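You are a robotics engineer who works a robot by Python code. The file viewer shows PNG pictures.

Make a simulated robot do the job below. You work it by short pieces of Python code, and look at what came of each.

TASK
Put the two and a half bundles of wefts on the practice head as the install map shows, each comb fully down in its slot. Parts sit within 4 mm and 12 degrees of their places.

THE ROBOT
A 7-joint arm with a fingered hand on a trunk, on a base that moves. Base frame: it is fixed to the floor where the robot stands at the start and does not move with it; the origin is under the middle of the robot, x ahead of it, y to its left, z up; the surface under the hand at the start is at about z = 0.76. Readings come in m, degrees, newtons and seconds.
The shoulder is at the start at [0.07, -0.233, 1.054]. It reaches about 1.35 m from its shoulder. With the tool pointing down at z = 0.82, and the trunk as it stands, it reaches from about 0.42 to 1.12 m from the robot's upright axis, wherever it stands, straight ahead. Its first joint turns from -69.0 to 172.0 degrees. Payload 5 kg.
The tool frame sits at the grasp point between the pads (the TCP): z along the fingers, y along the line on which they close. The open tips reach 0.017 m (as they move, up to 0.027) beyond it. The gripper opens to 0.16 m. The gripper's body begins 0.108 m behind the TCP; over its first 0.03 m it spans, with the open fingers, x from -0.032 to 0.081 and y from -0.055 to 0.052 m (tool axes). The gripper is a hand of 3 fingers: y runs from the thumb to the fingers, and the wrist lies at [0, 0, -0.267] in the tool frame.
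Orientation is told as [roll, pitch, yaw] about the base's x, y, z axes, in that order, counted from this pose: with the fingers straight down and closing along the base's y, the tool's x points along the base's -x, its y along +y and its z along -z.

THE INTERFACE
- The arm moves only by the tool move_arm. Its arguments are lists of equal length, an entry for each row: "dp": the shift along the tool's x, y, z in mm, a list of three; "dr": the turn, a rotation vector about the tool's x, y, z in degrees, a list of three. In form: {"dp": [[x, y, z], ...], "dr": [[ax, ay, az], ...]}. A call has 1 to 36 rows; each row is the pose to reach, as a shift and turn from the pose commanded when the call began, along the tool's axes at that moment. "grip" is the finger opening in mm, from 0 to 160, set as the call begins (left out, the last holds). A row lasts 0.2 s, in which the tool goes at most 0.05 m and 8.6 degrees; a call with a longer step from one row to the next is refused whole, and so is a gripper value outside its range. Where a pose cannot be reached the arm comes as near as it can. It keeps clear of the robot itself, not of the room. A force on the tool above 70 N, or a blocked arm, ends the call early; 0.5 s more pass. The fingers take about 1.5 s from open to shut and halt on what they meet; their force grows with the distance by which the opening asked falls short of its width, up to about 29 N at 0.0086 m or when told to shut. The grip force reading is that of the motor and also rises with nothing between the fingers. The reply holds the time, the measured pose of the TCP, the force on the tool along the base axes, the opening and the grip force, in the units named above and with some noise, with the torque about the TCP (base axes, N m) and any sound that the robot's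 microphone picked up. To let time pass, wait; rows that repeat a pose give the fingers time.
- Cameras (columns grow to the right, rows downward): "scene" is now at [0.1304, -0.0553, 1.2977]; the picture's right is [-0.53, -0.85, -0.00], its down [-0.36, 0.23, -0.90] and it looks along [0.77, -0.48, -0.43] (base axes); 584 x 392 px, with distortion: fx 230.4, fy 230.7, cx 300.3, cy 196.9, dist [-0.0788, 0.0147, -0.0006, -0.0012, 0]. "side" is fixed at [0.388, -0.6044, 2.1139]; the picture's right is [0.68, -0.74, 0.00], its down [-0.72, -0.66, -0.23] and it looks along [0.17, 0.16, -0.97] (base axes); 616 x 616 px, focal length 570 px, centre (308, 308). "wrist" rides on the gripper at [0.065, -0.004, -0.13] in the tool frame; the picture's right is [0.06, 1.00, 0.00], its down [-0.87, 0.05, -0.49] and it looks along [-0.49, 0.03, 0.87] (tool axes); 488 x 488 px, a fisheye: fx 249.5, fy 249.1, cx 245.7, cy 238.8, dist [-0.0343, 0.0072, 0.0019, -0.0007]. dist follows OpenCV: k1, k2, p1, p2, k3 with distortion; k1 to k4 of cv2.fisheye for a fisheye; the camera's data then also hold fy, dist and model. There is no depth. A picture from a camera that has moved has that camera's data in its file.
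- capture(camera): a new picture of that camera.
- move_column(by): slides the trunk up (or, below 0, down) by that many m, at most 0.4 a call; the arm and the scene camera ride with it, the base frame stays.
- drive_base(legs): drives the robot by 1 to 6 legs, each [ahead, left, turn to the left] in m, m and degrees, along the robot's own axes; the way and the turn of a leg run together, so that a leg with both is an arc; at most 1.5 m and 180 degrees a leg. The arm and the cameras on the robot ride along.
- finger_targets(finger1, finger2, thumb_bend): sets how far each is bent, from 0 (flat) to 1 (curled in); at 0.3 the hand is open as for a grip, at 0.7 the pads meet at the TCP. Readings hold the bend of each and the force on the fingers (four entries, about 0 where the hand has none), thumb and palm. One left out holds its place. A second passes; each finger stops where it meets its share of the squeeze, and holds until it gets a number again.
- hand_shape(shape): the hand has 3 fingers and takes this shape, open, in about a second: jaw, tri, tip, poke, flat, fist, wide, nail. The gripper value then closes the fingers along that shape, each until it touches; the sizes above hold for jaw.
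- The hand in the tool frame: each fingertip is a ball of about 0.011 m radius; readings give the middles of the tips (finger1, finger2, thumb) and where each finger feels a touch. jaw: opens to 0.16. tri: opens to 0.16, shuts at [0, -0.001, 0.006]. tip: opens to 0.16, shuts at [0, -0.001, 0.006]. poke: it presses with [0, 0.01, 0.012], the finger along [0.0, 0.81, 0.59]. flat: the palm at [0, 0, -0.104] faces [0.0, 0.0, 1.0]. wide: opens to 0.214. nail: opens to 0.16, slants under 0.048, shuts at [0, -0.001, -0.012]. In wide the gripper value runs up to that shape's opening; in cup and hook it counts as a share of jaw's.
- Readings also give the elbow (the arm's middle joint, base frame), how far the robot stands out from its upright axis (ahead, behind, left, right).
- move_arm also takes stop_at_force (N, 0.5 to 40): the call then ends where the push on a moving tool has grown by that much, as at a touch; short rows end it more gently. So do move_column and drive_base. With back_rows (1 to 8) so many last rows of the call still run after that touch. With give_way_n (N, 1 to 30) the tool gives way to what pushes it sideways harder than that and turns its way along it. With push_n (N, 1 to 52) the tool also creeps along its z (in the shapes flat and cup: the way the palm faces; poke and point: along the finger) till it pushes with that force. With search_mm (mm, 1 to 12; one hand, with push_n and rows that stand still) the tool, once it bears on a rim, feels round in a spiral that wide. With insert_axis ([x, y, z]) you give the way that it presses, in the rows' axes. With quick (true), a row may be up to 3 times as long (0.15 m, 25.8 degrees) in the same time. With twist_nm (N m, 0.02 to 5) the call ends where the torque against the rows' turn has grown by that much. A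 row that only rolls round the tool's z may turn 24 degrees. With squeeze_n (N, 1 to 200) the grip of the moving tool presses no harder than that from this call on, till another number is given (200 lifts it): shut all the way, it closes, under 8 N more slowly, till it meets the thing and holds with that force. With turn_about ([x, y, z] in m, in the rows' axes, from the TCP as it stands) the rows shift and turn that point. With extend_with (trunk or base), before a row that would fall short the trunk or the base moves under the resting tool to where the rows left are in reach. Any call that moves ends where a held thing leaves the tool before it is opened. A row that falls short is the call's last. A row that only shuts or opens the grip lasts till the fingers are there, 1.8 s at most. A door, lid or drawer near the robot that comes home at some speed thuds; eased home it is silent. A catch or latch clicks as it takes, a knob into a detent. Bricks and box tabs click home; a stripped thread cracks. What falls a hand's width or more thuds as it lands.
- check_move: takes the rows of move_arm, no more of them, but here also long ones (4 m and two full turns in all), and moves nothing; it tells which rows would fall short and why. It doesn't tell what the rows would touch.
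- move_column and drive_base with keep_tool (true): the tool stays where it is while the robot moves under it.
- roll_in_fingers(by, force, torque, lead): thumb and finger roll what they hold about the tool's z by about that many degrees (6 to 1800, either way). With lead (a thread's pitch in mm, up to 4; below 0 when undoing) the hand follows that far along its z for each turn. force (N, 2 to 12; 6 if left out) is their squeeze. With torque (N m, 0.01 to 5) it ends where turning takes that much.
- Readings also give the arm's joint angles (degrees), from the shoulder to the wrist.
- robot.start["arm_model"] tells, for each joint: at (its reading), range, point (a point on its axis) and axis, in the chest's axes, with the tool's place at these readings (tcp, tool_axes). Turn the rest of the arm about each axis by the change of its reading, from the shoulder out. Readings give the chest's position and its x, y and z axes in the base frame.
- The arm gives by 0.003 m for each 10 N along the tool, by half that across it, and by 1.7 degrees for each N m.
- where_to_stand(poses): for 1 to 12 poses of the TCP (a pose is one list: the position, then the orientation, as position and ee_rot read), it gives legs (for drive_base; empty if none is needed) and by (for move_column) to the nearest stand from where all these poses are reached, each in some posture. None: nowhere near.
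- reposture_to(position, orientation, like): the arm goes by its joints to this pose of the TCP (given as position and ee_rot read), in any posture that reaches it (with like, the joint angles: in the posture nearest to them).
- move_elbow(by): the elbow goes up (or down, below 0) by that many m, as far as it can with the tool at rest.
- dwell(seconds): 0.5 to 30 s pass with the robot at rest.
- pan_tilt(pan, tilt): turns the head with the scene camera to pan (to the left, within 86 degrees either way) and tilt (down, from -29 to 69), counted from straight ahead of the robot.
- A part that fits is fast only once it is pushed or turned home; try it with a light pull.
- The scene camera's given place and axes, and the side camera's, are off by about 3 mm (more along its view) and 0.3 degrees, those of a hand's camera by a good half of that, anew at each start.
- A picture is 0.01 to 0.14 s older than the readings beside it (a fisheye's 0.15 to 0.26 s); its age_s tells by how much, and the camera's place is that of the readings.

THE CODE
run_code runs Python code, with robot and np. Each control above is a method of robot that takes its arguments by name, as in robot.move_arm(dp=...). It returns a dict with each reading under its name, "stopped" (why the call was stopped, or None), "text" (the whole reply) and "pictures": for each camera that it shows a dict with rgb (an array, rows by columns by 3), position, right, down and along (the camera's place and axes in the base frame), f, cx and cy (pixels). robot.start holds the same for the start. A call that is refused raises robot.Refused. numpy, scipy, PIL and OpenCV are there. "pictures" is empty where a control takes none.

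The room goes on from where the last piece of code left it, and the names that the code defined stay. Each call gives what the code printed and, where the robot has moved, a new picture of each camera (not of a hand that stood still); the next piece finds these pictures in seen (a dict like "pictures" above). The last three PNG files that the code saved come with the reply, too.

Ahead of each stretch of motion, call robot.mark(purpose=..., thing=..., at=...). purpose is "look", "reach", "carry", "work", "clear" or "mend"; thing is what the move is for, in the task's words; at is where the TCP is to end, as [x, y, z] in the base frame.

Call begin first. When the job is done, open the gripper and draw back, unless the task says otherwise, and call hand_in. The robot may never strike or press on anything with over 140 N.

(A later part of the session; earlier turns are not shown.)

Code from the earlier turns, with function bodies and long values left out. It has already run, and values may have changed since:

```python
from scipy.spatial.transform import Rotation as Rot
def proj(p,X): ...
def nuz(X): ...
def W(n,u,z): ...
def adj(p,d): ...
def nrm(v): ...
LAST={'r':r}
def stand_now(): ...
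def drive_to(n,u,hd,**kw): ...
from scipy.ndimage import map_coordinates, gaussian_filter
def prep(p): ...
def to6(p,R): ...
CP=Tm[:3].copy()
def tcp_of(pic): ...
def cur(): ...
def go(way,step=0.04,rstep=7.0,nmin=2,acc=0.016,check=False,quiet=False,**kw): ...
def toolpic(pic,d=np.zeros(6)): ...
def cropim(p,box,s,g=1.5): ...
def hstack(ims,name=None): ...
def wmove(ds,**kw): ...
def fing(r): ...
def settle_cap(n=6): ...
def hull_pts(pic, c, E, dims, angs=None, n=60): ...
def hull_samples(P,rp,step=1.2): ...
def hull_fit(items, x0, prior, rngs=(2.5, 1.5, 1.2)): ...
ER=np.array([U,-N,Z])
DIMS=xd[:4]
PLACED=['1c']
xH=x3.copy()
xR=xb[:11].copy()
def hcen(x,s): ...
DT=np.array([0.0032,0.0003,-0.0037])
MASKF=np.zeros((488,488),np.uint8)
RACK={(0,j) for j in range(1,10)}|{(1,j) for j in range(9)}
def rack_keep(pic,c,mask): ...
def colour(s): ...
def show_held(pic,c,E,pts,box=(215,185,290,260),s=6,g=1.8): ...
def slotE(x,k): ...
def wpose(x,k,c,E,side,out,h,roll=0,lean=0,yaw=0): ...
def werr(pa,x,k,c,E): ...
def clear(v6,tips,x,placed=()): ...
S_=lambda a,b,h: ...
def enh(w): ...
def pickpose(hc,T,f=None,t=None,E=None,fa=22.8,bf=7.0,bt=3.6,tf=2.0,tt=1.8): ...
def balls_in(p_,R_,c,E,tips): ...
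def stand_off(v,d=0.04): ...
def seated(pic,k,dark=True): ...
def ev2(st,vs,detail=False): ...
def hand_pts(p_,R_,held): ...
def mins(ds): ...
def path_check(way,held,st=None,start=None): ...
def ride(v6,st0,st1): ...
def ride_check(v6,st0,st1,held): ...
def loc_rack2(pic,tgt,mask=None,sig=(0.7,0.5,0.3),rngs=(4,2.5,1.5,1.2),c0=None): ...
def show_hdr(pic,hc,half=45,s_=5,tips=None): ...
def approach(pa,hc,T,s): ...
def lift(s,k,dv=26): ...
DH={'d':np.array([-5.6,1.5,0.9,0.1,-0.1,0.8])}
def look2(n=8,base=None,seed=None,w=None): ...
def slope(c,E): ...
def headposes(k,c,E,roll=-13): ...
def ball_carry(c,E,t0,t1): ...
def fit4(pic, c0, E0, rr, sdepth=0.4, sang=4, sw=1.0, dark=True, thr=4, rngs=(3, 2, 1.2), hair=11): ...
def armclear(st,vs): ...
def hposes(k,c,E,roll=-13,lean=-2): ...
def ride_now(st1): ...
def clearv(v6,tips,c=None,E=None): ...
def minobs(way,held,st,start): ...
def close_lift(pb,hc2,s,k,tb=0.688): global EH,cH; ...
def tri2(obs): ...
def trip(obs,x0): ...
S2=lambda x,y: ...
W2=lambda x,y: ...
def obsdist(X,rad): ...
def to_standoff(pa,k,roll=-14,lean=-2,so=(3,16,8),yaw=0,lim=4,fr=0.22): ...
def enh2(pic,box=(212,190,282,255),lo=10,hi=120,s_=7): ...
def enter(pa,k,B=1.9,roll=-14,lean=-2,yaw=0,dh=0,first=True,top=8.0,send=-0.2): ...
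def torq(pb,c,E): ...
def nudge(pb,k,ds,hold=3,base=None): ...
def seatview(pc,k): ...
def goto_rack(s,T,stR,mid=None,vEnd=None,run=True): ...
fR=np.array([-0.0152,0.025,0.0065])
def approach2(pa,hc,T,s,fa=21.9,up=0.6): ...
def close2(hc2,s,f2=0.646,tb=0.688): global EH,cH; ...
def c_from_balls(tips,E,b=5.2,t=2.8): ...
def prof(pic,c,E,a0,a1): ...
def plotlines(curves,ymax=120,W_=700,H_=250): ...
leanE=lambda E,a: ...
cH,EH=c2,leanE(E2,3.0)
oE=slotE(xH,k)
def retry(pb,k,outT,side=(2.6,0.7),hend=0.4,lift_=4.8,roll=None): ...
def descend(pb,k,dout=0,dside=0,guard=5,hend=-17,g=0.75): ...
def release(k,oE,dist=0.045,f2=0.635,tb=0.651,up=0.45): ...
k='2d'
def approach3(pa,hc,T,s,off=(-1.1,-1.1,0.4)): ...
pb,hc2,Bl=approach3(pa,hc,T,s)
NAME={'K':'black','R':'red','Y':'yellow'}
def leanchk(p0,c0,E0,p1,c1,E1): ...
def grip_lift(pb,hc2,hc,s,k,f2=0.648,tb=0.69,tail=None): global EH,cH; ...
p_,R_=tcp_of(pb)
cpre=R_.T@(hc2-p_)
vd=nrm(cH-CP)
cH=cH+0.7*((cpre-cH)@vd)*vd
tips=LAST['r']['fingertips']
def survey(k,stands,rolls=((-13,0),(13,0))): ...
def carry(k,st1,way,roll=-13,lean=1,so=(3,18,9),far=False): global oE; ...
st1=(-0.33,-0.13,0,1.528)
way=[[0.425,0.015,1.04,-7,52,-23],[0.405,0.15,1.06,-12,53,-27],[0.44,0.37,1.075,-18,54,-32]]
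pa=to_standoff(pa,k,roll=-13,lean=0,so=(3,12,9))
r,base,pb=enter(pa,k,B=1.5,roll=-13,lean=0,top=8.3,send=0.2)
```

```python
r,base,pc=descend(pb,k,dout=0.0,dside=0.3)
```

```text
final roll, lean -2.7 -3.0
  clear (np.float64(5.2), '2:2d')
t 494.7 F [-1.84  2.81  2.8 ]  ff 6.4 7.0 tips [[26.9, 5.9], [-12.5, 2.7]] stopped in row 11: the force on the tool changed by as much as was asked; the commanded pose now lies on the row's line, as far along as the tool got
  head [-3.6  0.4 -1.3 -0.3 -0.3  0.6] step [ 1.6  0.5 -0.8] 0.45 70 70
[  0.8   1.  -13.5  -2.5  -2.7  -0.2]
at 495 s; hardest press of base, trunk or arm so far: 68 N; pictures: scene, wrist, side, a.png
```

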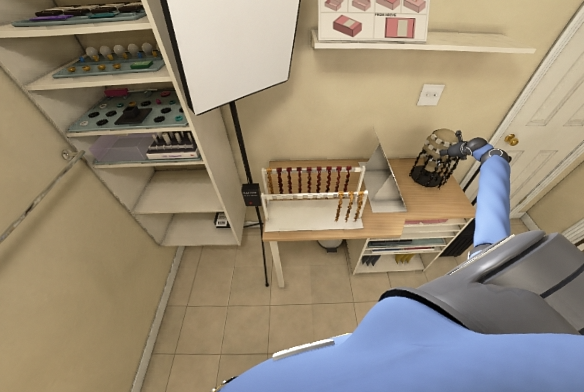

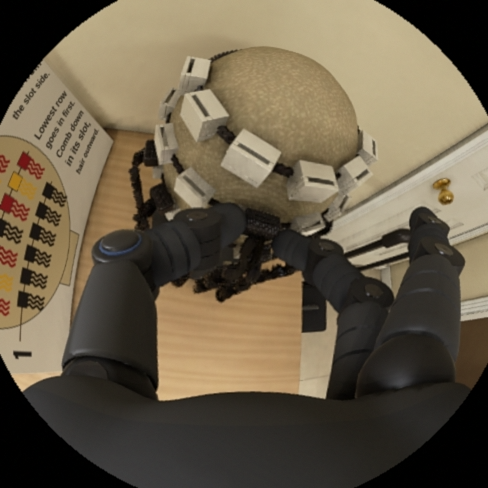

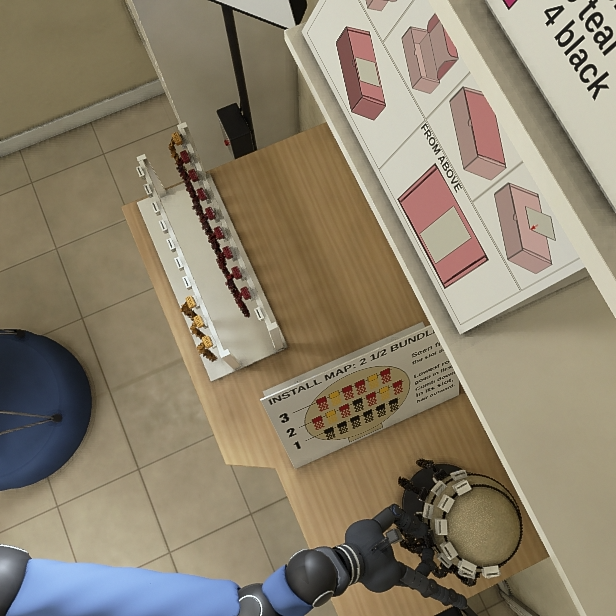

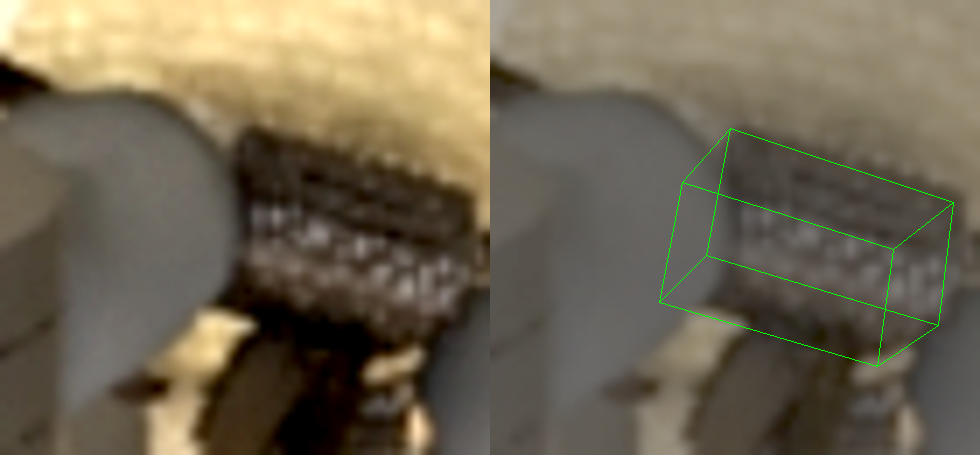

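```python
r,pc,c3,E3=nudge(pc,k,[(-0.6,0.7,-0.2),(-0.9,1.2,-1.5)]); seatview(pc,k)
```

```text
t 495.9 F [-0.84  1.96  5.76] mean ff 6.3 7.0 tips [[26.9, 5.9], [-12.5, 2.7]] None
   [0.1, 0.62, 0.69] [-0.05, 0.06, -0.07]
  head [-4.9 -0.7 -0.3 -0.4 -0.4  0.6] step [-1.3 -1.1  1. ] 0.5 70 70
[  0.5   1.9 -14.   -2.5  -2.6  -0.2]
  held [-0.0023  0.0092  0.0086] d [ 1.  -0.3  0.2] [ 0.5 -0.1] sd 0.86 46 balls [array([19.6,  8.7,  1.4]), array([-22.8,   6.6,   4.4])]
[  1.4   1.5 -13.8  -2.2  -2.4  -0.6]
[  0.5   1.9 -14.   -2.5  -2.6  -0.2]
at 496 s; hardest press of base, trunk or arm so far: 68 N; pictures: scene, wrist, side, a.png
```

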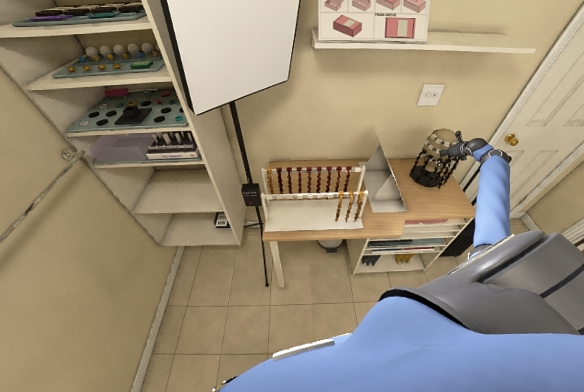

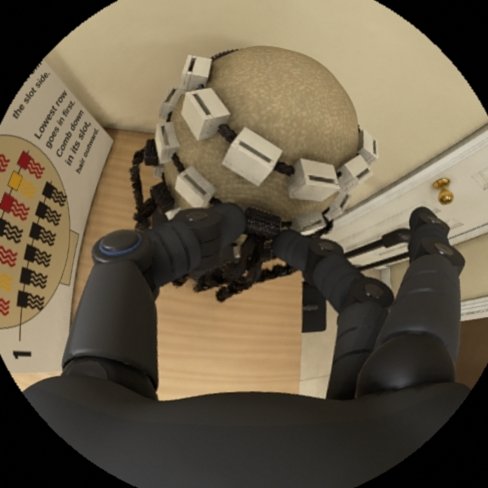

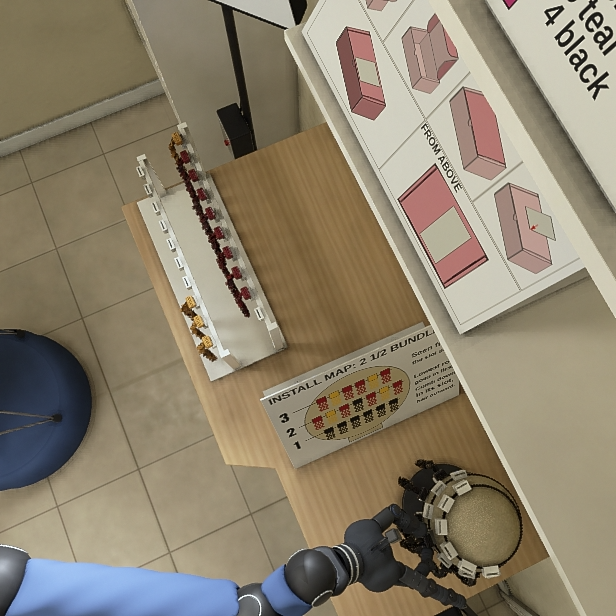

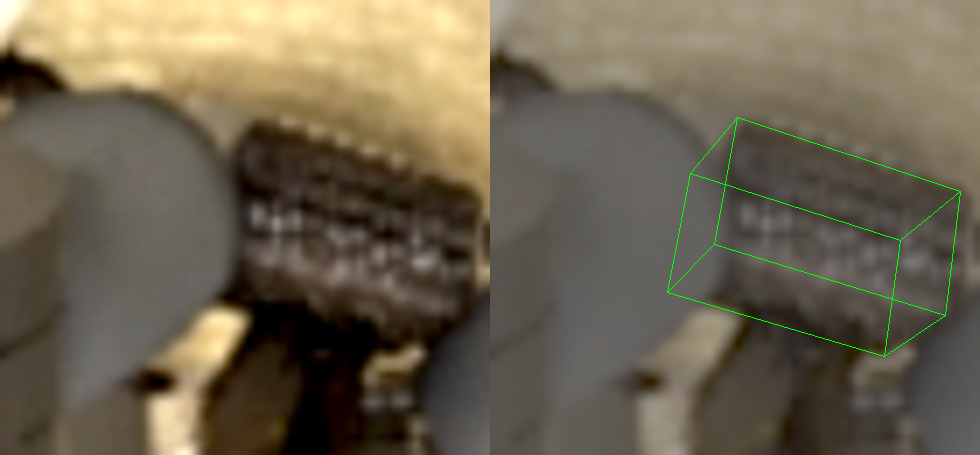

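```python
r=release(k,oE); PLACED.append(k)
pb=look2(10,MASKF)
hstack([seated(pb,'2d')]).save('a.png')
s=(0,7); k='2f'; T=52
vG=pickpose(hcen(xR,s),T); vO=stand_off(vG); st0=stand_now()
for stR in [st0,(-0.35,-0.2,0,1.528),(-0.35,-0.3,0,1.528)]: print(stR,ev2(stR,[vO,vG],True))
```

```text
open [0.0, 3.2, 0.0, 0.0, 0.0, 0.0] [[-0.0149, 0.0255, 0.005], [0.0001, -0.0196, 0.0034]]
t 499.4 nuz [0.6723 0.6315 1.0498] F [-0.4, -0.6, -0.1] w 0.1228 ff 0.1 q [1.8, 41.0, 50.2, 76.3, -44.0, -45.5, 108.8] stop None
  head [-6.5 -1.2  0.5 -0.5 -0.3  0.5] step [-1.6 -0.5  0.7] 0.39 82 84
  seat 2d [-1.4  2.5  3.5] 0.92 62
(np.float64(-0.3255845891542594), np.float64(-0.13324655832422874), 0.1, 1.5283) (array([10., 17., 17., 17., 17.]), array([0.29, 0.29, 0.29, 0.29, 0.29]), array([-12.,  34.,  -9., 123.,  28., -68.,  95.]))
(-0.35, -0.2, 0, 1.528) (array([ 8., 19., 19., 19., 19.]), array([0.29, 0.29, 0.29, 0.29, 0.29]), array([-16.,  49.,  -5., 121.,   1., -65., 131.]))
(-0.35, -0.3, 0, 1.528) (array([ 7., 20., 21., 21., 20.]), array([0.29, 0.29, 0.29, 0.29, 0.29]), array([-21.,  31.,  21., 119., -18., -57., 121.]))
at 499 s; hardest press of base, trunk or arm so far: 68 N; pictures: scene, wrist, side, a.png
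```

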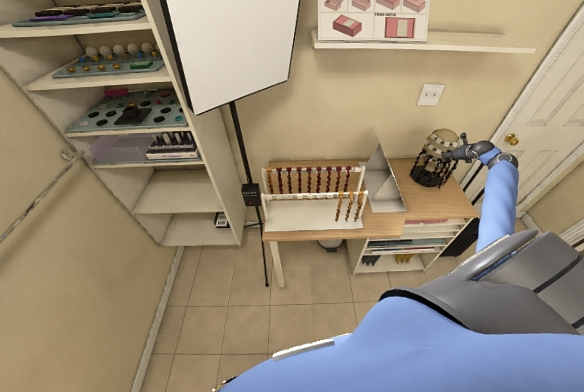

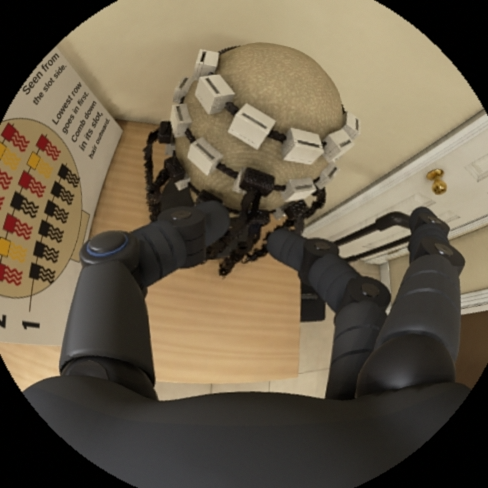

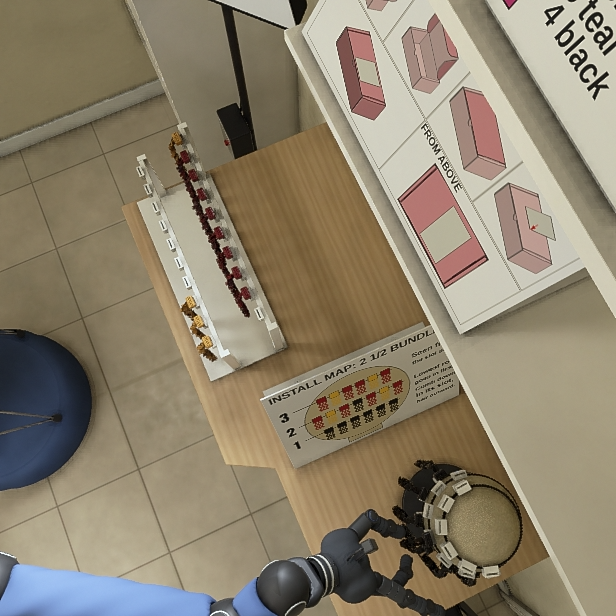

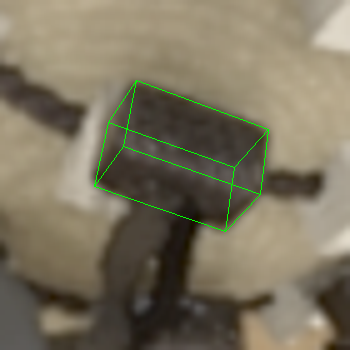

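```python
def arm_to_rack(s,T,way):
    vG=pickpose(hcen(xR,s),T); vO=stand_off(vG); way=way+[vO]; path_check(way,False); print(minobs(way,False,stand_now(),to6(*cur())))
    robot.mark(purpose='reach',thing=NAME[colour(s)]+' weft on the rack',at=[float(x) for x in W(*vG[:3])])
    r=go(way,check=True,step=0.045)
    w=settle_cap(); pa,hc=loc_rack2(w,s); print(nuz(hc).round(4),r['fingertips']); print(balls_in(*tcp_of(pa),hc,ER,r['fingertips'][1:]))
    show_hdr(pa,hc,tips=r['fingertips']).save('a.png'); return pa,hc
pa,hc=arm_to_rack(s,T,[[0.54,0.57,1.06,-14,50,-23],[0.425,0.36,1.06,-10,51,-22],[0.412,0.13,1.04,-7,51.5,-22]])
```

```text
hand {'rackF': -1, 'head': 32} arm [{}, {}, {}] margin [ 4. 11. 11. 11.  6.] best 11.0
{'rackF': [384, 376, 362, 343, 323, 300, 272, 243, 214, 187, 161, 135, 114, 89, 63, 50, 47, 43, 28, 12, 3, -1], 'head': [32, 49, 77, 107, 136, 164, 189, 215, 240, 266, 290, 311, 333, 357, 382, 409, 436, 463, 484, 496, 504, 506]}
t 504.0 nuz [0.4438 0.0437 1.0056] F [0.4, 0.2, -0.1] w 0.1229 ff 0.1 q [-8.2, -5.9, 14.0, 127.8, 32.5, -63.3, 44.5] stop None
   rows 20 err [-0.1  3.3 -1.1 -0.5  0.2 -0.1]
  rack [-1.6  2.   1.9  0.2  0.2  0.6  0.4  0.8  1.3] 0.88 7
[0.484  0.0463 0.9842] [[0.0158, 0.115, -0.007], [-0.015, 0.0235, 0.0067], [-0.0003, -0.0212, 0.0042]]
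[array([22. , 44.6, 18. ]), array([-25.1,  44. ,  17.1])]
at 504 s; hardest press of base, trunk or arm so far: 68 N; pictures: scene, wrist, side, a.png
```

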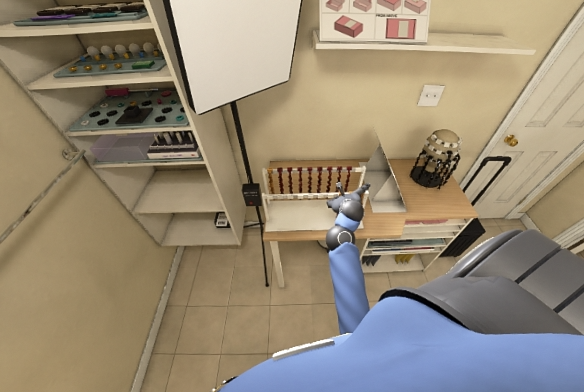

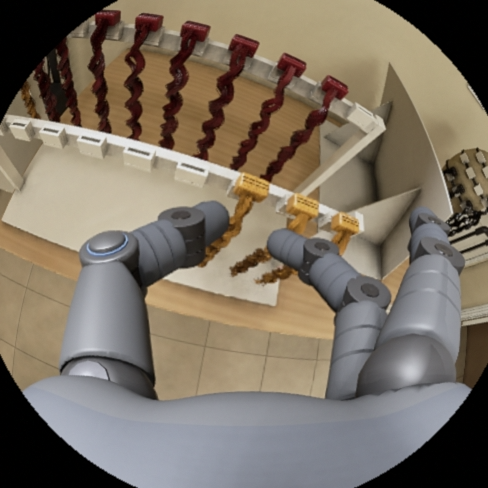

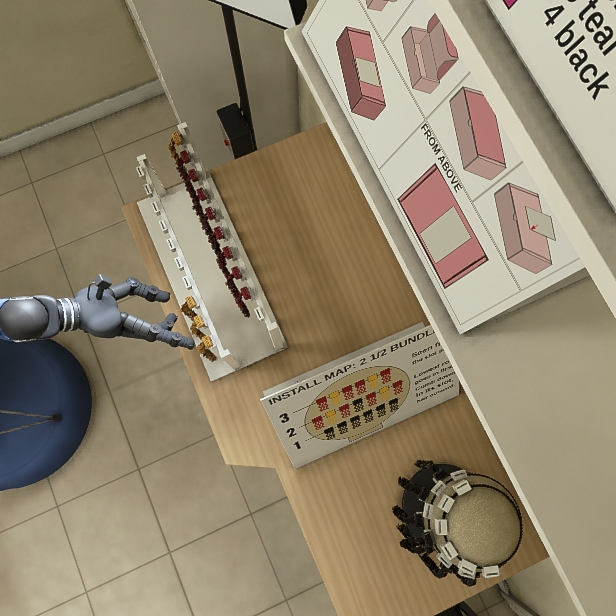

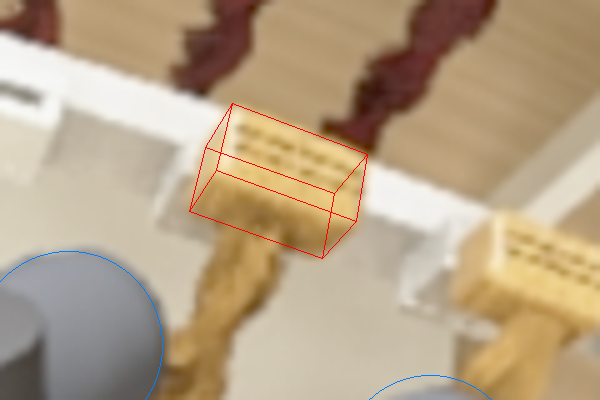

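```python
hc=hc-np.array([0.1,0.3,0.7])*1e-3@ER
pb,hc2,Bl=approach3(pa,hc,T,s,off=(-0.9,-1.4,0.6))
```

```text
t 505.4 nuz [0.4812 0.0408 0.9908] F [-3.0, 0.1, 1.4] w 0.1229 ff 1.7 q [-5.6, -5.3, 17.2, 123.4, 22.8, -63.0, 52.8] stop None
  ff [0.0, 2.9, 0.0, 0.1, 0.0, 0.0]
  rack [ 0.1 -0.2 -1.3  0.3 -0.2  0.7 -1.9 -2.2  0. ] 1.2 5
  balls [array([24.3,  2. ,  1.7]), array([-24.3,   2.1,   1.7])]
at 506 s; hardest press of base, trunk or arm so far: 68 N; pictures: scene, wrist, side, a.png
```

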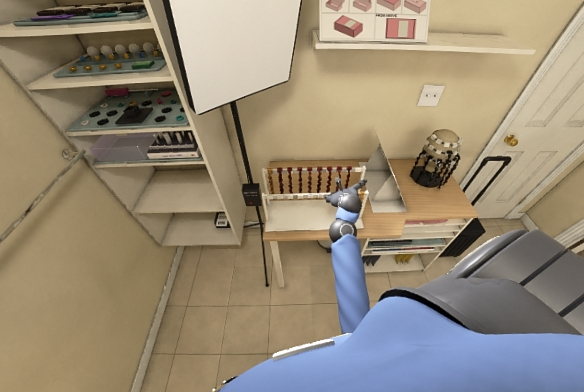

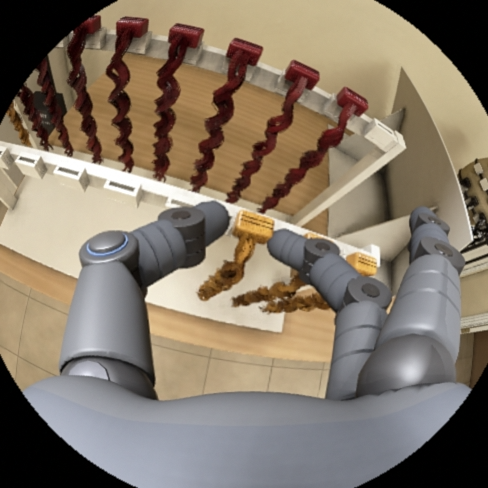

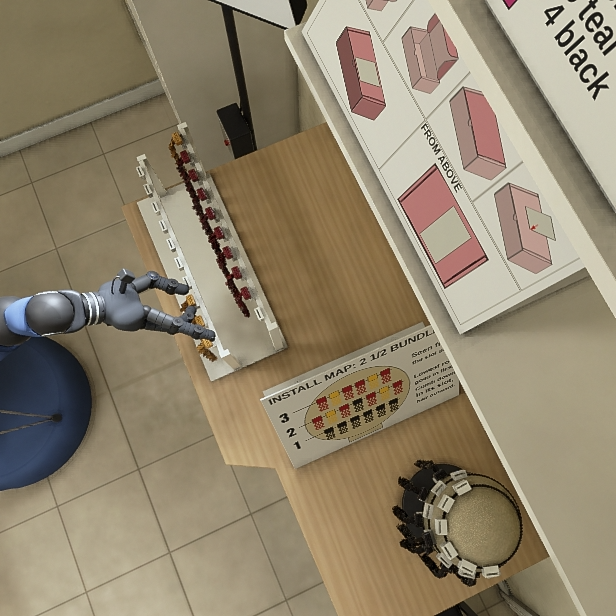

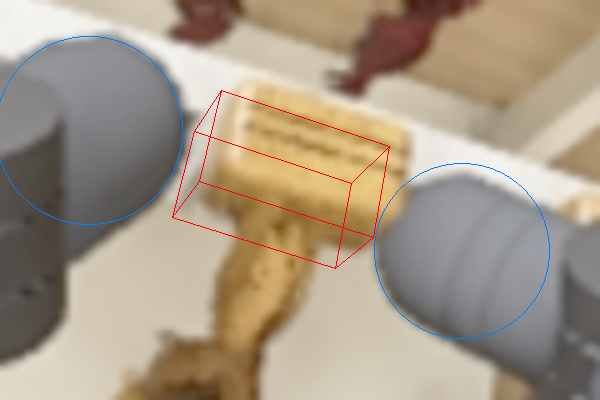

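```python
print(DIMS)
def ypic(pic):
    a=pic['rgb'].astype(float); sat=(a[...,0]-a[...,2])/(a[...,0]+a[...,2]+20); q=dict(pic); v=np.clip(230-sat*480,0,255); q['rgb']=np.repeat(v[...,None],3,2).astype(np.uint8); return q
hstack([cropim(pb,(205,185,305,265),5,1),cropim(ypic(pb),(205,185,305,265),5,1)]).save('a.png')
```

```text
[0.0231 0.0136 0.0139 0.0024]
at 506 s; hardest press of base, trunk or arm so far: 68 N; pictures: a.png
```

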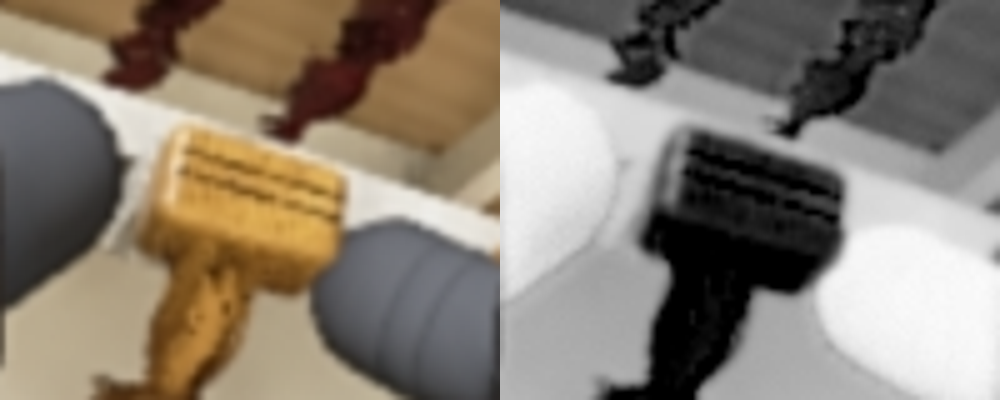

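```python
_fit4=fit4
def fit4(pic,c0,E0,rr,dark=True,**kw):
    return _fit4(pic if dark else ypic(pic),c0,E0,rr,dark=True,**kw)
def loc_rack2(pic,tgt,mask=None,sig=(0.7,0.5,0.3),rngs=(4,2.5,1.5,1.2),c0=None,seed=None):
    mask=MASKF if mask is None else mask
    if seed is not None: pic=adj(pic,np.array(seed,float))
    img=prep(pic); imgY=prep(ypic(pic)); items=[]; off=np.zeros(3) if c0 is None else c0-hcen(xR,tgt)
    for s_ in sorted(RACK):
        c=hcen(xR,s_)+(off if s_==tgt else 0); v=nrm(c-pic['position'])
        if v@pic['along']<0.62 or np.linalg.norm(c-pic['position'])>0.3: continue
        kp_=rack_keep(pic,c,mask); P_,rp=hull_pts(pic,c,ER,DIMS); S=hull_samples(P_,rp)
        if kp_(S,P_).mean()<0.3: continue
        items.append((imgY if colour(s_)=='Y' else img,lambda x,c=c,s_=s_:hull_pts(adj(pic,x[:6]),c+(x[6:9]*1e-3@ER if s_==tgt else 0),ER,DIMS),kp_,6,True))
    x,f,Ms=hull_fit(items,np.zeros(9),lambda x:np.r_[x[:3]/2.5,x[3:6]/0.35,x[6:9]/np.array(sig)],rngs=rngs)
    DH['r']=x[:6]+(0 if seed is None else np.array(seed))
    print('  rack',DH['r'].round(1),x[6:].round(1),round(np.std(f.fun),2),len(items)); return adj(pic,x[:6]),hcen(xR,tgt)+off+x[6:9]*1e-3@ER
w=settle_cap(8); pb,hc2=loc_rack2(w,s,c0=hc,sig=(0.7,0.5,0.2),seed=[-1.2,2.5,1.6,0.1,0.3,0.3],rngs=(5,3,2,1.2)); print(balls_in(*tcp_of(pb),hc2,ER,[fR,LAST['r']['fingertips'][2]]))
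show_hdr(pb,hc2,tips=[None,fR,LAST['r']['fingertips'][2]]).save('a.png')
```

```text
rack [ 0.1  5.6  4.2  0.5  1.1 -0.1] [-1.2 -1.8 -0. ] 0.85 5
[array([19.9,  7.4,  6.3]), array([-28.7,   6.7,   6. ])]
at 506 s; hardest press of base, trunk or arm so far: 68 N; pictures: a.png
```

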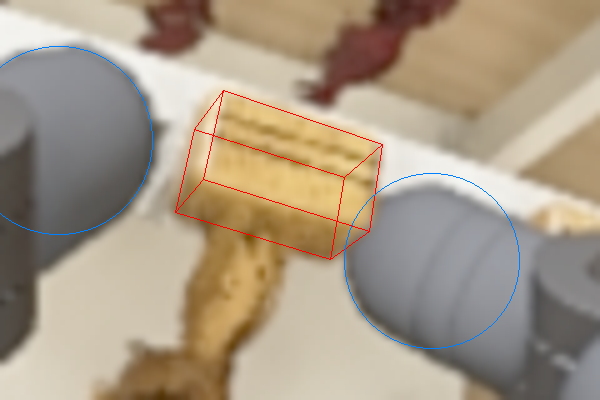

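```python
def fix_depth(w,c,s,dz=0.0017):
    p_,R_=tcp_of(w); vd=nrm(c-CP); zt=hcen(xR,s)[2]+0.0005; return c+vd*(zt-((p_+R_@c)[2]+dz))/(R_@vd)[2]
def grip_lift(s,k,f2=0.648,tb=0.69,tail=None):
    global cH,EH
    dk=colour(s)!='Y'; g=1.8 if dk else 1.0
    # header in the hand before closing: depth from its known height
    wa=settle_cap(8); r0=dict(LAST['r']); r0['fingertips']=[None,fR,r0['fingertips'][2]]; E0=ER@tcp_of(adj(wa,np.array([0,0,0,0.1,0.35,0])))[1]
    ca=np.array(fR)+DT-np.array([21.7,6.8,2.8])*1e-3@E0
    for i in range(2): ca,Ea,pts=fit4(wa,fix_depth(wa,ca,s),E0,r0,sw=0.3,sang=1.5,sdepth=0.1,rngs=(4,3,2,1.2),dark=dk)
    ca=fix_depth(wa,ca,s); im=show_held(wa,ca,Ea,pts,g=g); cH,EH=ca,Ea
    r=robot.finger_targets(finger2=f2,thumb_bend=tb); LAST['r']=r; fing(r); print('  ',r['wrist_force'],r['bend'])
    if min(r['finger forces'][1],r['finger forces'][4])<3.0: im.save('a.png'); print('NOT LIFTED'); return
    robot.mark(purpose='carry',thing=NAME[colour(s)]+' weft to slot '+k,at=[float(x) for x in W(*wpose(xH,k,cH,EH,0,0,-15)[:3])])
    r=wmove([S_(0,0,2),S_(0,0,6),S_(0,0,9)]); fing(r)
    if min(r['finger forces'][1],r['finger forces'][4])<5.0:
        r=robot.finger_targets(finger2=f2+0.002,thumb_bend=tb+0.002); LAST['r']=r; fing(r)
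        if min(r['finger forces'][1],r['finger forces'][4])<3.5: im.save('a.png'); print('WEAK'); return
    r=wmove(tail or [S_(0,0,4),S_(0,0,10),S_(0,4,15),S_(0,12,19),S_(0,18,21)]); fing(r); RACK.discard(s)
    w=settle_cap(10); cb=c_from_balls(r['fingertips'],E0); c1=ca+E0[0]*((cb-ca)@E0[0])*0.8
    c,E,pts=fit4(w,c1,E0,r,sw=0.5,sdepth=0.15,dark=dk,rngs=(4,3,2,1.2)); c,E,pts=fit4(w,c,E,r,sw=0.5,sdepth=0.15,dark=dk); cH,EH=c,E
    hstack([im,show_held(w,c,E,pts,g=g)]).save('a.png'); leanchk(wa,ca,Ea,w,c,E).save('b.png'); return (wa,ca,Ea,w)
res=grip_lift(s,k)
```

```text
held [-0.0055  0.0054  0.0105] d [ 0.6  0.9 -0.3] [-1.   0.2] sd 1.16 59 balls [array([20.4,  7.4,  5.3]), array([-28.2,   6.2,   5.4])]
  held [-0.0053  0.0054  0.0102] d [-0. -0. -0.] [-1.   0.2] sd 1.18 58 balls [array([20.5,  7.2,  5. ]), array([-28.1,   6. ,   5.1])]
    {'finger forces': [0.0, 12.6, 0.1, 0.0, 7.1, 0.0], 'fingertips': [[0.0158, 0.115, -0.007], [-0.0149, 0.0266, 0.0071], [-0.0006, -0.0126, 0.0041]]}
   [-2.6, 2.1, 1.2] [0.1, 0.62, 0.69]
t 508.5 nuz [0.4827 0.0407 0.9987] F [-0.1, 0.1, -1.2] w 0.114 ff 6.8 q [-5.2, -5.1, 17.0, 124.1, 23.4, -63.9, 52.1] stop None
    {'finger forces': [0.1, 7.0, 0.0, 0.0, 6.5, 0.1], 'fingertips': [[0.0158, 0.115, -0.007], [-0.0153, 0.027, 0.0064], [0.0002, -0.0121, 0.0039]]}
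t 510.1 nuz [0.4664 0.0388 1.0214] F [0.3, -0.2, -0.1] w 0.113 ff 7.4 q [-6.1, -4.0, 14.7, 127.3, 28.9, -66.3, 48.9] stop None
    {'finger forces': [0.0, 6.7, 0.0, 0.0, 6.8, 0.1], 'fingertips': [[0.0158, 0.115, -0.007], [-0.0153, 0.0273, 0.0079], [0.0007, -0.0106, 0.0037]]}
  held [-0.0059  0.006   0.0103] d [-1.1  0.2 -0.4] [ 8.5 -0.1] sd 1.43 27 balls [array([22.2,  2.3,  6.8]), array([-18.9,   6.5,   8.1])]
  held [-0.0064  0.0077  0.01  ] d [1.8 0.  0.5] [ 0.1 -0. ] sd 1.4 22 balls [array([20.4,  2.2,  6.3]), array([-20.7,   6.5,   7.6])]
at 510 s; hardest press of base, trunk or arm so far: 68 N; pictures: scene, wrist, side, a.png, b.png
```

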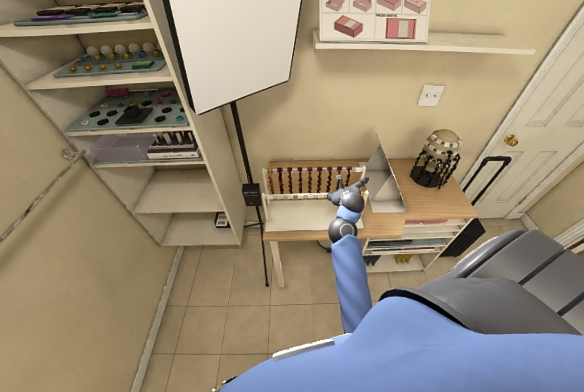

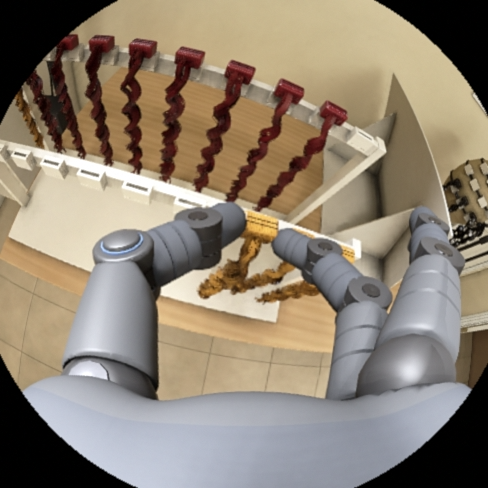

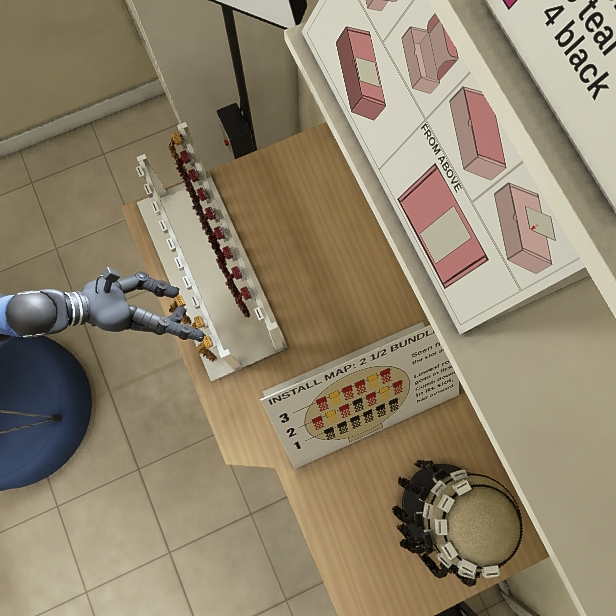

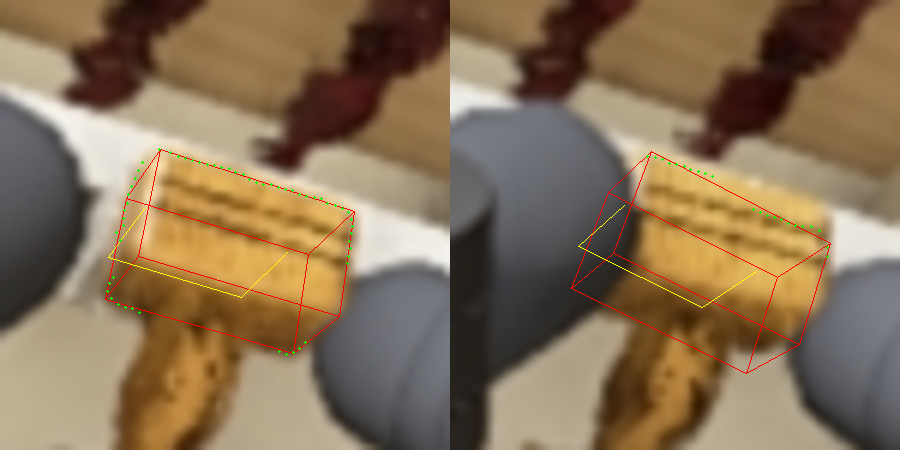

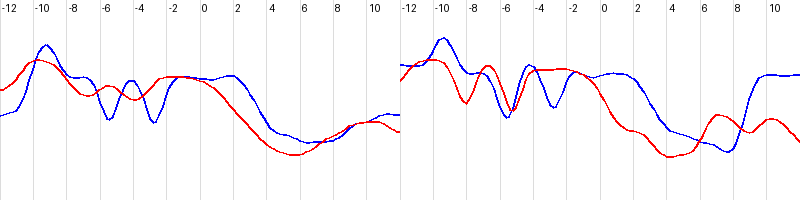

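```python
OST=np.array([-2.6,0.45])
def fitS(pic,c0,E0,ost=None,a_rng=(-7,8),coarse=3.0,edge=True,quiet=False):
    # pose of a held header from the two stitch lines on its top face and its right edge
    ost=OST if ost is None else ost; tp=toolpic(pic); g=gaussian_filter(pic['rgb'].astype(float).mean(2),0.3); rgb=pic['rgb'].astype(float); c,E=c0.copy(),E0.copy(); tot=np.zeros(3)
    for it in range(4):
        vd=nrm(c-CP); dn=nrm(np.cross(vd,E[0])); dn*=np.sign(dn@E[1]); As=np.linspace(*a_rng,16); ts=np.arange(-coarse,coarse+.01,0.1) if it==0 else np.arange(-1,1.01,0.05)
        def val(a,o): q=proj(tp,[c+np.array([a,o,6.9])*1e-3@E+dn*t*1e-3 for t in ts]); return map_coordinates(g,[q[:,1],q[:,0]],order=3)
        sc_=np.array([val(a,ost[0])+val(a,ost[1])-val(a,ost.mean())-0.5*val(a,ost[0]-1.5)-0.5*val(a,ost[1]+1.5) for a in As])
        rots=np.arange(-6,6.1,0.5) if it==0 else np.arange(-1.5,1.51,0.1); best=None
        for ro in rots:
            S=np.mean([np.interp(ts+a*np.radians(ro),ts,v) for a,v in zip(As,sc_)],0); j=S.argmin()
            if best is None or S[j]<best[0]: best=(S[j],ts[j],ro)
        _,t,ro=best; c=c+dn*t*1e-3; ax=np.cross(nrm(E[0]-vd*(vd@E[0])),dn); E=E@Rot.from_rotvec(np.radians(ro)*ax).as_matrix().T; tot[1:]+=[t,ro]
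        if edge:
            ss=np.arange(-3.5,3.51,0.1); pr=[]
            for o in (-4.5,-3.8,-1.2,-1.0):
                q=proj(tp,[c+np.array([11.2+x,o,5.6])*1e-3@E for x in ss]); pr.append(np.stack([map_coordinates(rgb[...,ch],[q[:,1],q[:,0]],order=3) for ch in range(3)],-1))
            pr=np.mean(pr,0); sat=(pr[:,0]-pr[:,2]); gd=sat[:-8]-sat[8:]; x=ss[4:-4][gd.argmax()]-EDGE0['v']; c=c+nrm(E[0]-vd*(vd@E[0]))*x*1e-3*np.sqrt(1-(vd@E[0])**2); tot[0]+=x
    if not quiet: print('  stitch fit',c.round(4),tot.round(2),'contrast',round(best[0],1))
    return c,E
EDGE0={'v':0.0}
wa,ca,Ea,w=res; E0=ER@tcp_of(adj(wa,np.array([0,0,0,0.1,0.35,0])))[1]
cS,ES=fitS(wa,ca,Ea)
c2,E2=fitS(w,ca+[0,0.002,0],Ea)
hstack([show_held(wa,cS,ES,np.zeros((0,2)),g=1),show_held(w,c2,E2,np.zeros((0,2)),g=1)]).save('a.png'); leanchk(wa,cS,ES,w,c2,E2).save('b.png')
print(balls_in(np.zeros(3),np.eye(3),c2,E2,LAST['r']['fingertips'][1:]),np.degrees(Rot.from_matrix(E0@E2.T).as_rotvec()).round(1))
```

```text
stitch fit [-0.0053  0.0054  0.0101] [ 0.    0.05 -0.5 ] contrast -109.1
  stitch fit [-0.0054  0.0083  0.01  ] [ 1.  0. -2.] contrast -109.2
[array([19.8,  6.7,  3.5]), array([-21.1,   4. ,   8.5])] [ 0.7 -1.4 -2.5]
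at 510 s; hardest press of base, trunk or arm so far: 68 N; pictures: a.png, b.png
```

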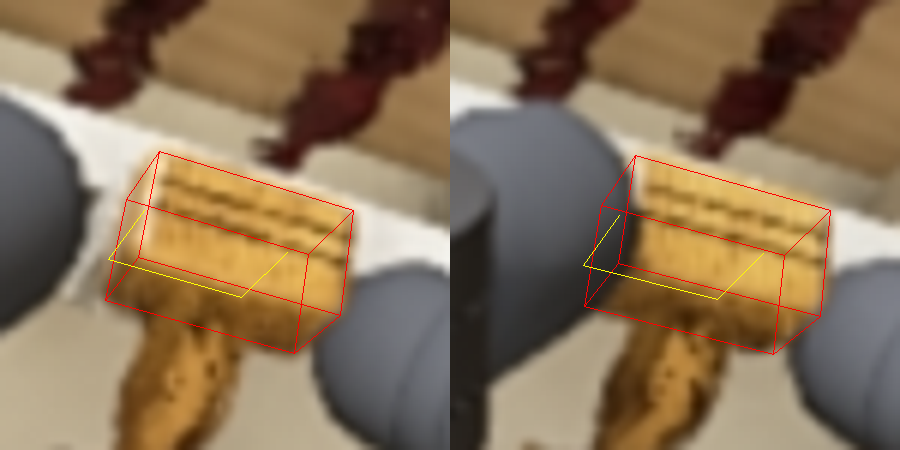

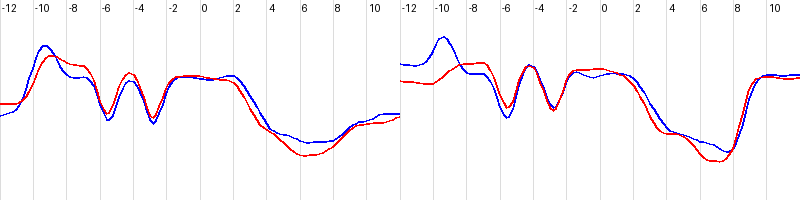

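```python
cH=c2-nrm(c2-CP)*0.0008; EH=leanE(E2,1.0); tips=LAST['r']['fingertips']
_fit4b=fit4
def fitH(pic,c,E,r,**kw):
    if colour(s)=='Y':
        c_,E_=fitS(pic,c,E,coarse=2.0); return c_,E_,np.zeros((0,2))
    return _fit4(pic,c,E,r,**{k_:v for k_,v in kw.items() if k_!='dark'})
fit4=fitH
survey(k,[(-0.33,0.5,0),(-0.33,0.6,0),(-0.33,0.7,0),(-0.33,0.8,0),(-0.33,0.6,-15)],rolls=((-13,0),))
```

```text
-13 0 [  0.737   0.733   1.05   37.236  53.359 -34.965]  60.0 3f   |  11.9 3f   |  11.5 3e   ||  48.8 3f   |   5.0 2f   |   8.1 2f  
   (-0.33, 0.5, 0)   2 head190 |  11 head190 |  22 head190 |  35 head190
   (-0.33, 0.6, 0)   6 head190 |  15 head190 |  25 head190 |  38 head190
   (-0.33, 0.7, 0)  12 head190 |  19 head190 |  29 head190 |  35 head190
   (-0.33, 0.8, 0)  19 head190 |  24 head190 |  32 head190 |  31 head190
   (-0.33, 0.6, -15)  13 head190 |  19 head190 |  28 head190 |  38 head190
at 510 s; hardest press of base, trunk or arm so far: 68 N; pictures: none, as the robot has not moved
```

```python
st1=(-0.33,0.7,0,1.528)
pa=carry(k,st1,[[0.415,0.075,1.07,6,53,-26]])
```

```text
hand {'rackF': -1} arm [{}, {}, {}] margin [7. 9. 9. 9. 9.] best 9.0
  ride hand {'rackF': 46} arm {} ends [  0.41   0.91   1.07   5.9   53.   -26.  ]
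t 512.2 nuz [0.4149 0.0773 1.07  ] F [0.7, 1.0, -0.5] w 0.1129 ff 6.7 q [-7.0, -1.6, 39.5, 135.3, -56.7, -66.8, 107.3] stop None
   rows 6 err [ 1.4  2.4 -0.5 -0.3  0.2 -0.4]
  ride arm (real elbow) {}
t 517.7 nuz [0.3996 0.8929 1.0692] F [-0.5, -0.5, -0.2] w 0.1129 ff 6.9 q [-6.9, -1.5, 39.5, 135.3, -56.8, -66.8, 107.5] stop None
stand [-0.344  0.675 -0.3    1.528]
    {'finger forces': [0.0, 6.8, 0.0, 0.0, 6.7, 0.1], 'fingertips': [[0.0158, 0.115, -0.007], [-0.0153, 0.0273, 0.0079], [0.0007, -0.0106, 0.0037]]}
  head [ 1.3 -0.9 -0.5 -0.1  0.1  0.1] step [ 3.3 -0.9 -0.5] 0.53 63 72
[-172.3  343.5   18.7   -6.5   -0.7  -37.3]
at 520 s; hardest press of base, trunk or arm so far: 68 N; pictures: scene, wrist, side
```

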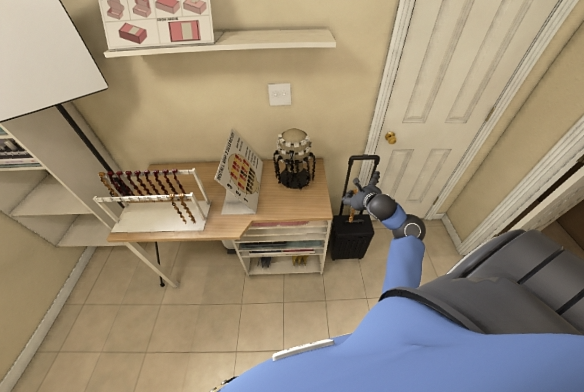

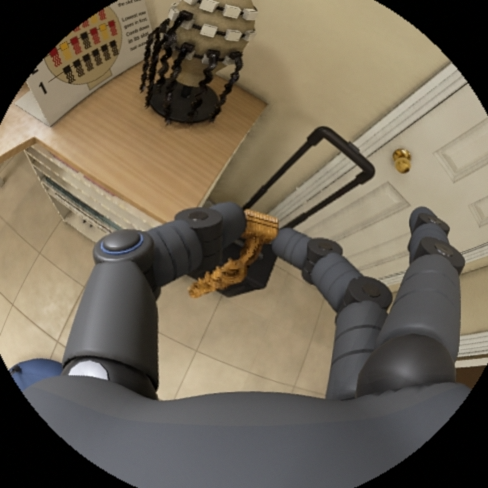

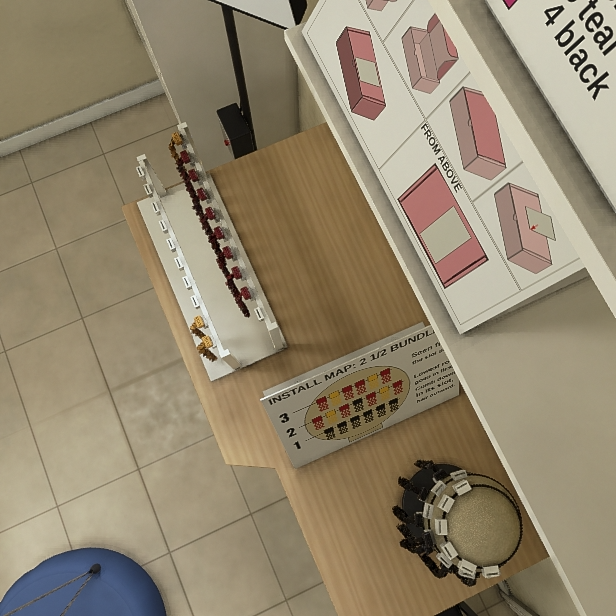

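```python
pa=to_standoff(pa,k,roll=-13,lean=0,so=(3,7,11))
```

```text
clear (np.float64(13.6), 'W:3e')
  arm   7 head211 |  10 head211 |  10 head211 |   9 head211
  hand {'head': -7}
t 522.7 nuz [0.736  0.7388 1.0607] F [-0.1, -0.4, -0.6] w 0.1129 ff 6.4 q [24.0, 20.4, 18.2, 87.0, -61.2, -46.1, 91.0] stop None
    {'finger forces': [0.0, 6.6, 0.1, 0.0, 6.8, 0.0], 'fingertips': [[0.0158, 0.115, -0.007], [-0.015, 0.0274, 0.0077], [0.0007, -0.0106, 0.0037]]}
  head [-0.8 -1.3 -1.2 -0.  -0.4  0.7] step [-2.1 -0.5 -0.8] 0.58 63 67
[  2.2   8.   11.3 -12.8   0.5   0.4]
  stitch fit [-0.0046  0.0085  0.0095] [ 0.1 -0.6  0. ] contrast -70.9
at 523 s; hardest press of base, trunk or arm so far: 68 N; pictures: scene, wrist, side, a.png
```

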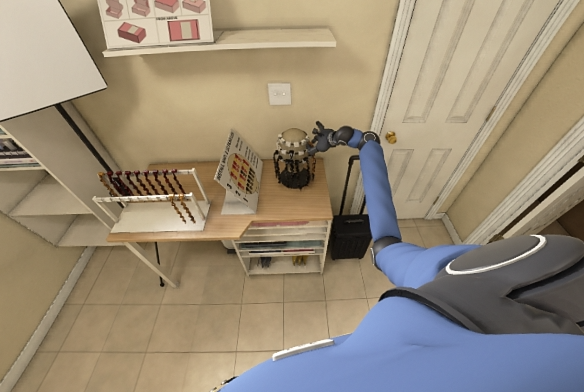

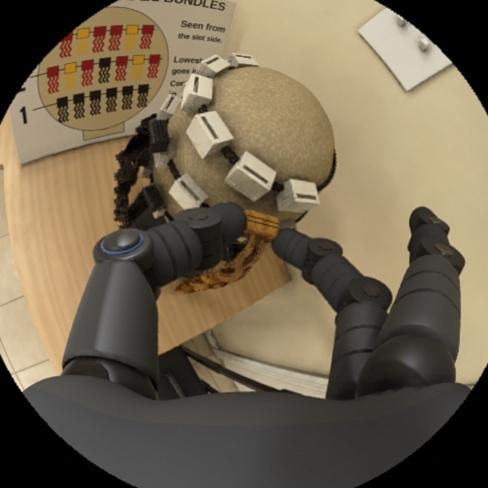

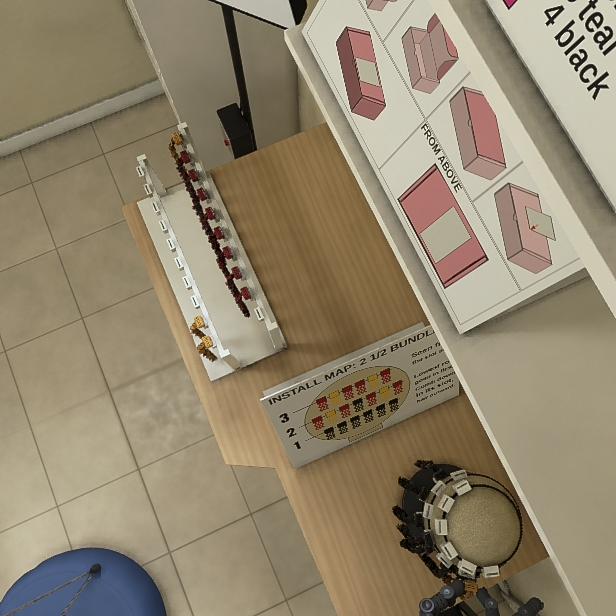

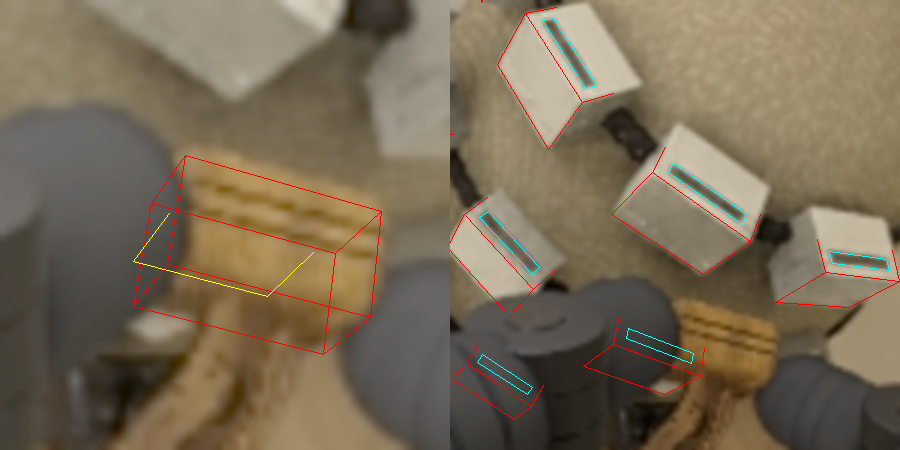

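```python
cH,EH=fitS(pa,cH,EH,coarse=2.0)
robot.mark(purpose='carry',thing='yellow weft into slot 2f',at=[float(x) for x in W(*wpose(xH,k,cH,EH,0,0,-15)[:3])])
r,base,pb=enter(pa,k,B=1.4,roll=-13,lean=0,top=9.3,send=0.2)
```

```text
stitch fit [-0.0046  0.0085  0.0095] [ 0.1 -0.6  0. ] contrast -70.9
  clear (np.float64(11.4), 'T:3e')
t 524.7 F [ 0.6  -0.04 -0.1 ] mean ff 7.1 6.2 tips [[27.4, 7.7], [-11.7, 3.1]] None
  head [-1.3 -2.3 -0.2 -0.  -0.3  0.7] step [-0.5 -0.9  1.1] 0.66 55 60
[  0.8   0.6   0.  -13.    0.1   0.3]
  stitch fit [-0.0046  0.009   0.0095] [ 0.5  -0.05 -0.4 ] contrast -64.6
[  1.3   0.7   0.2 -13.2  -0.    0.7]
at 525 s; hardest press of base, trunk or arm so far: 68 N; pictures: scene, wrist, side, a.png
```

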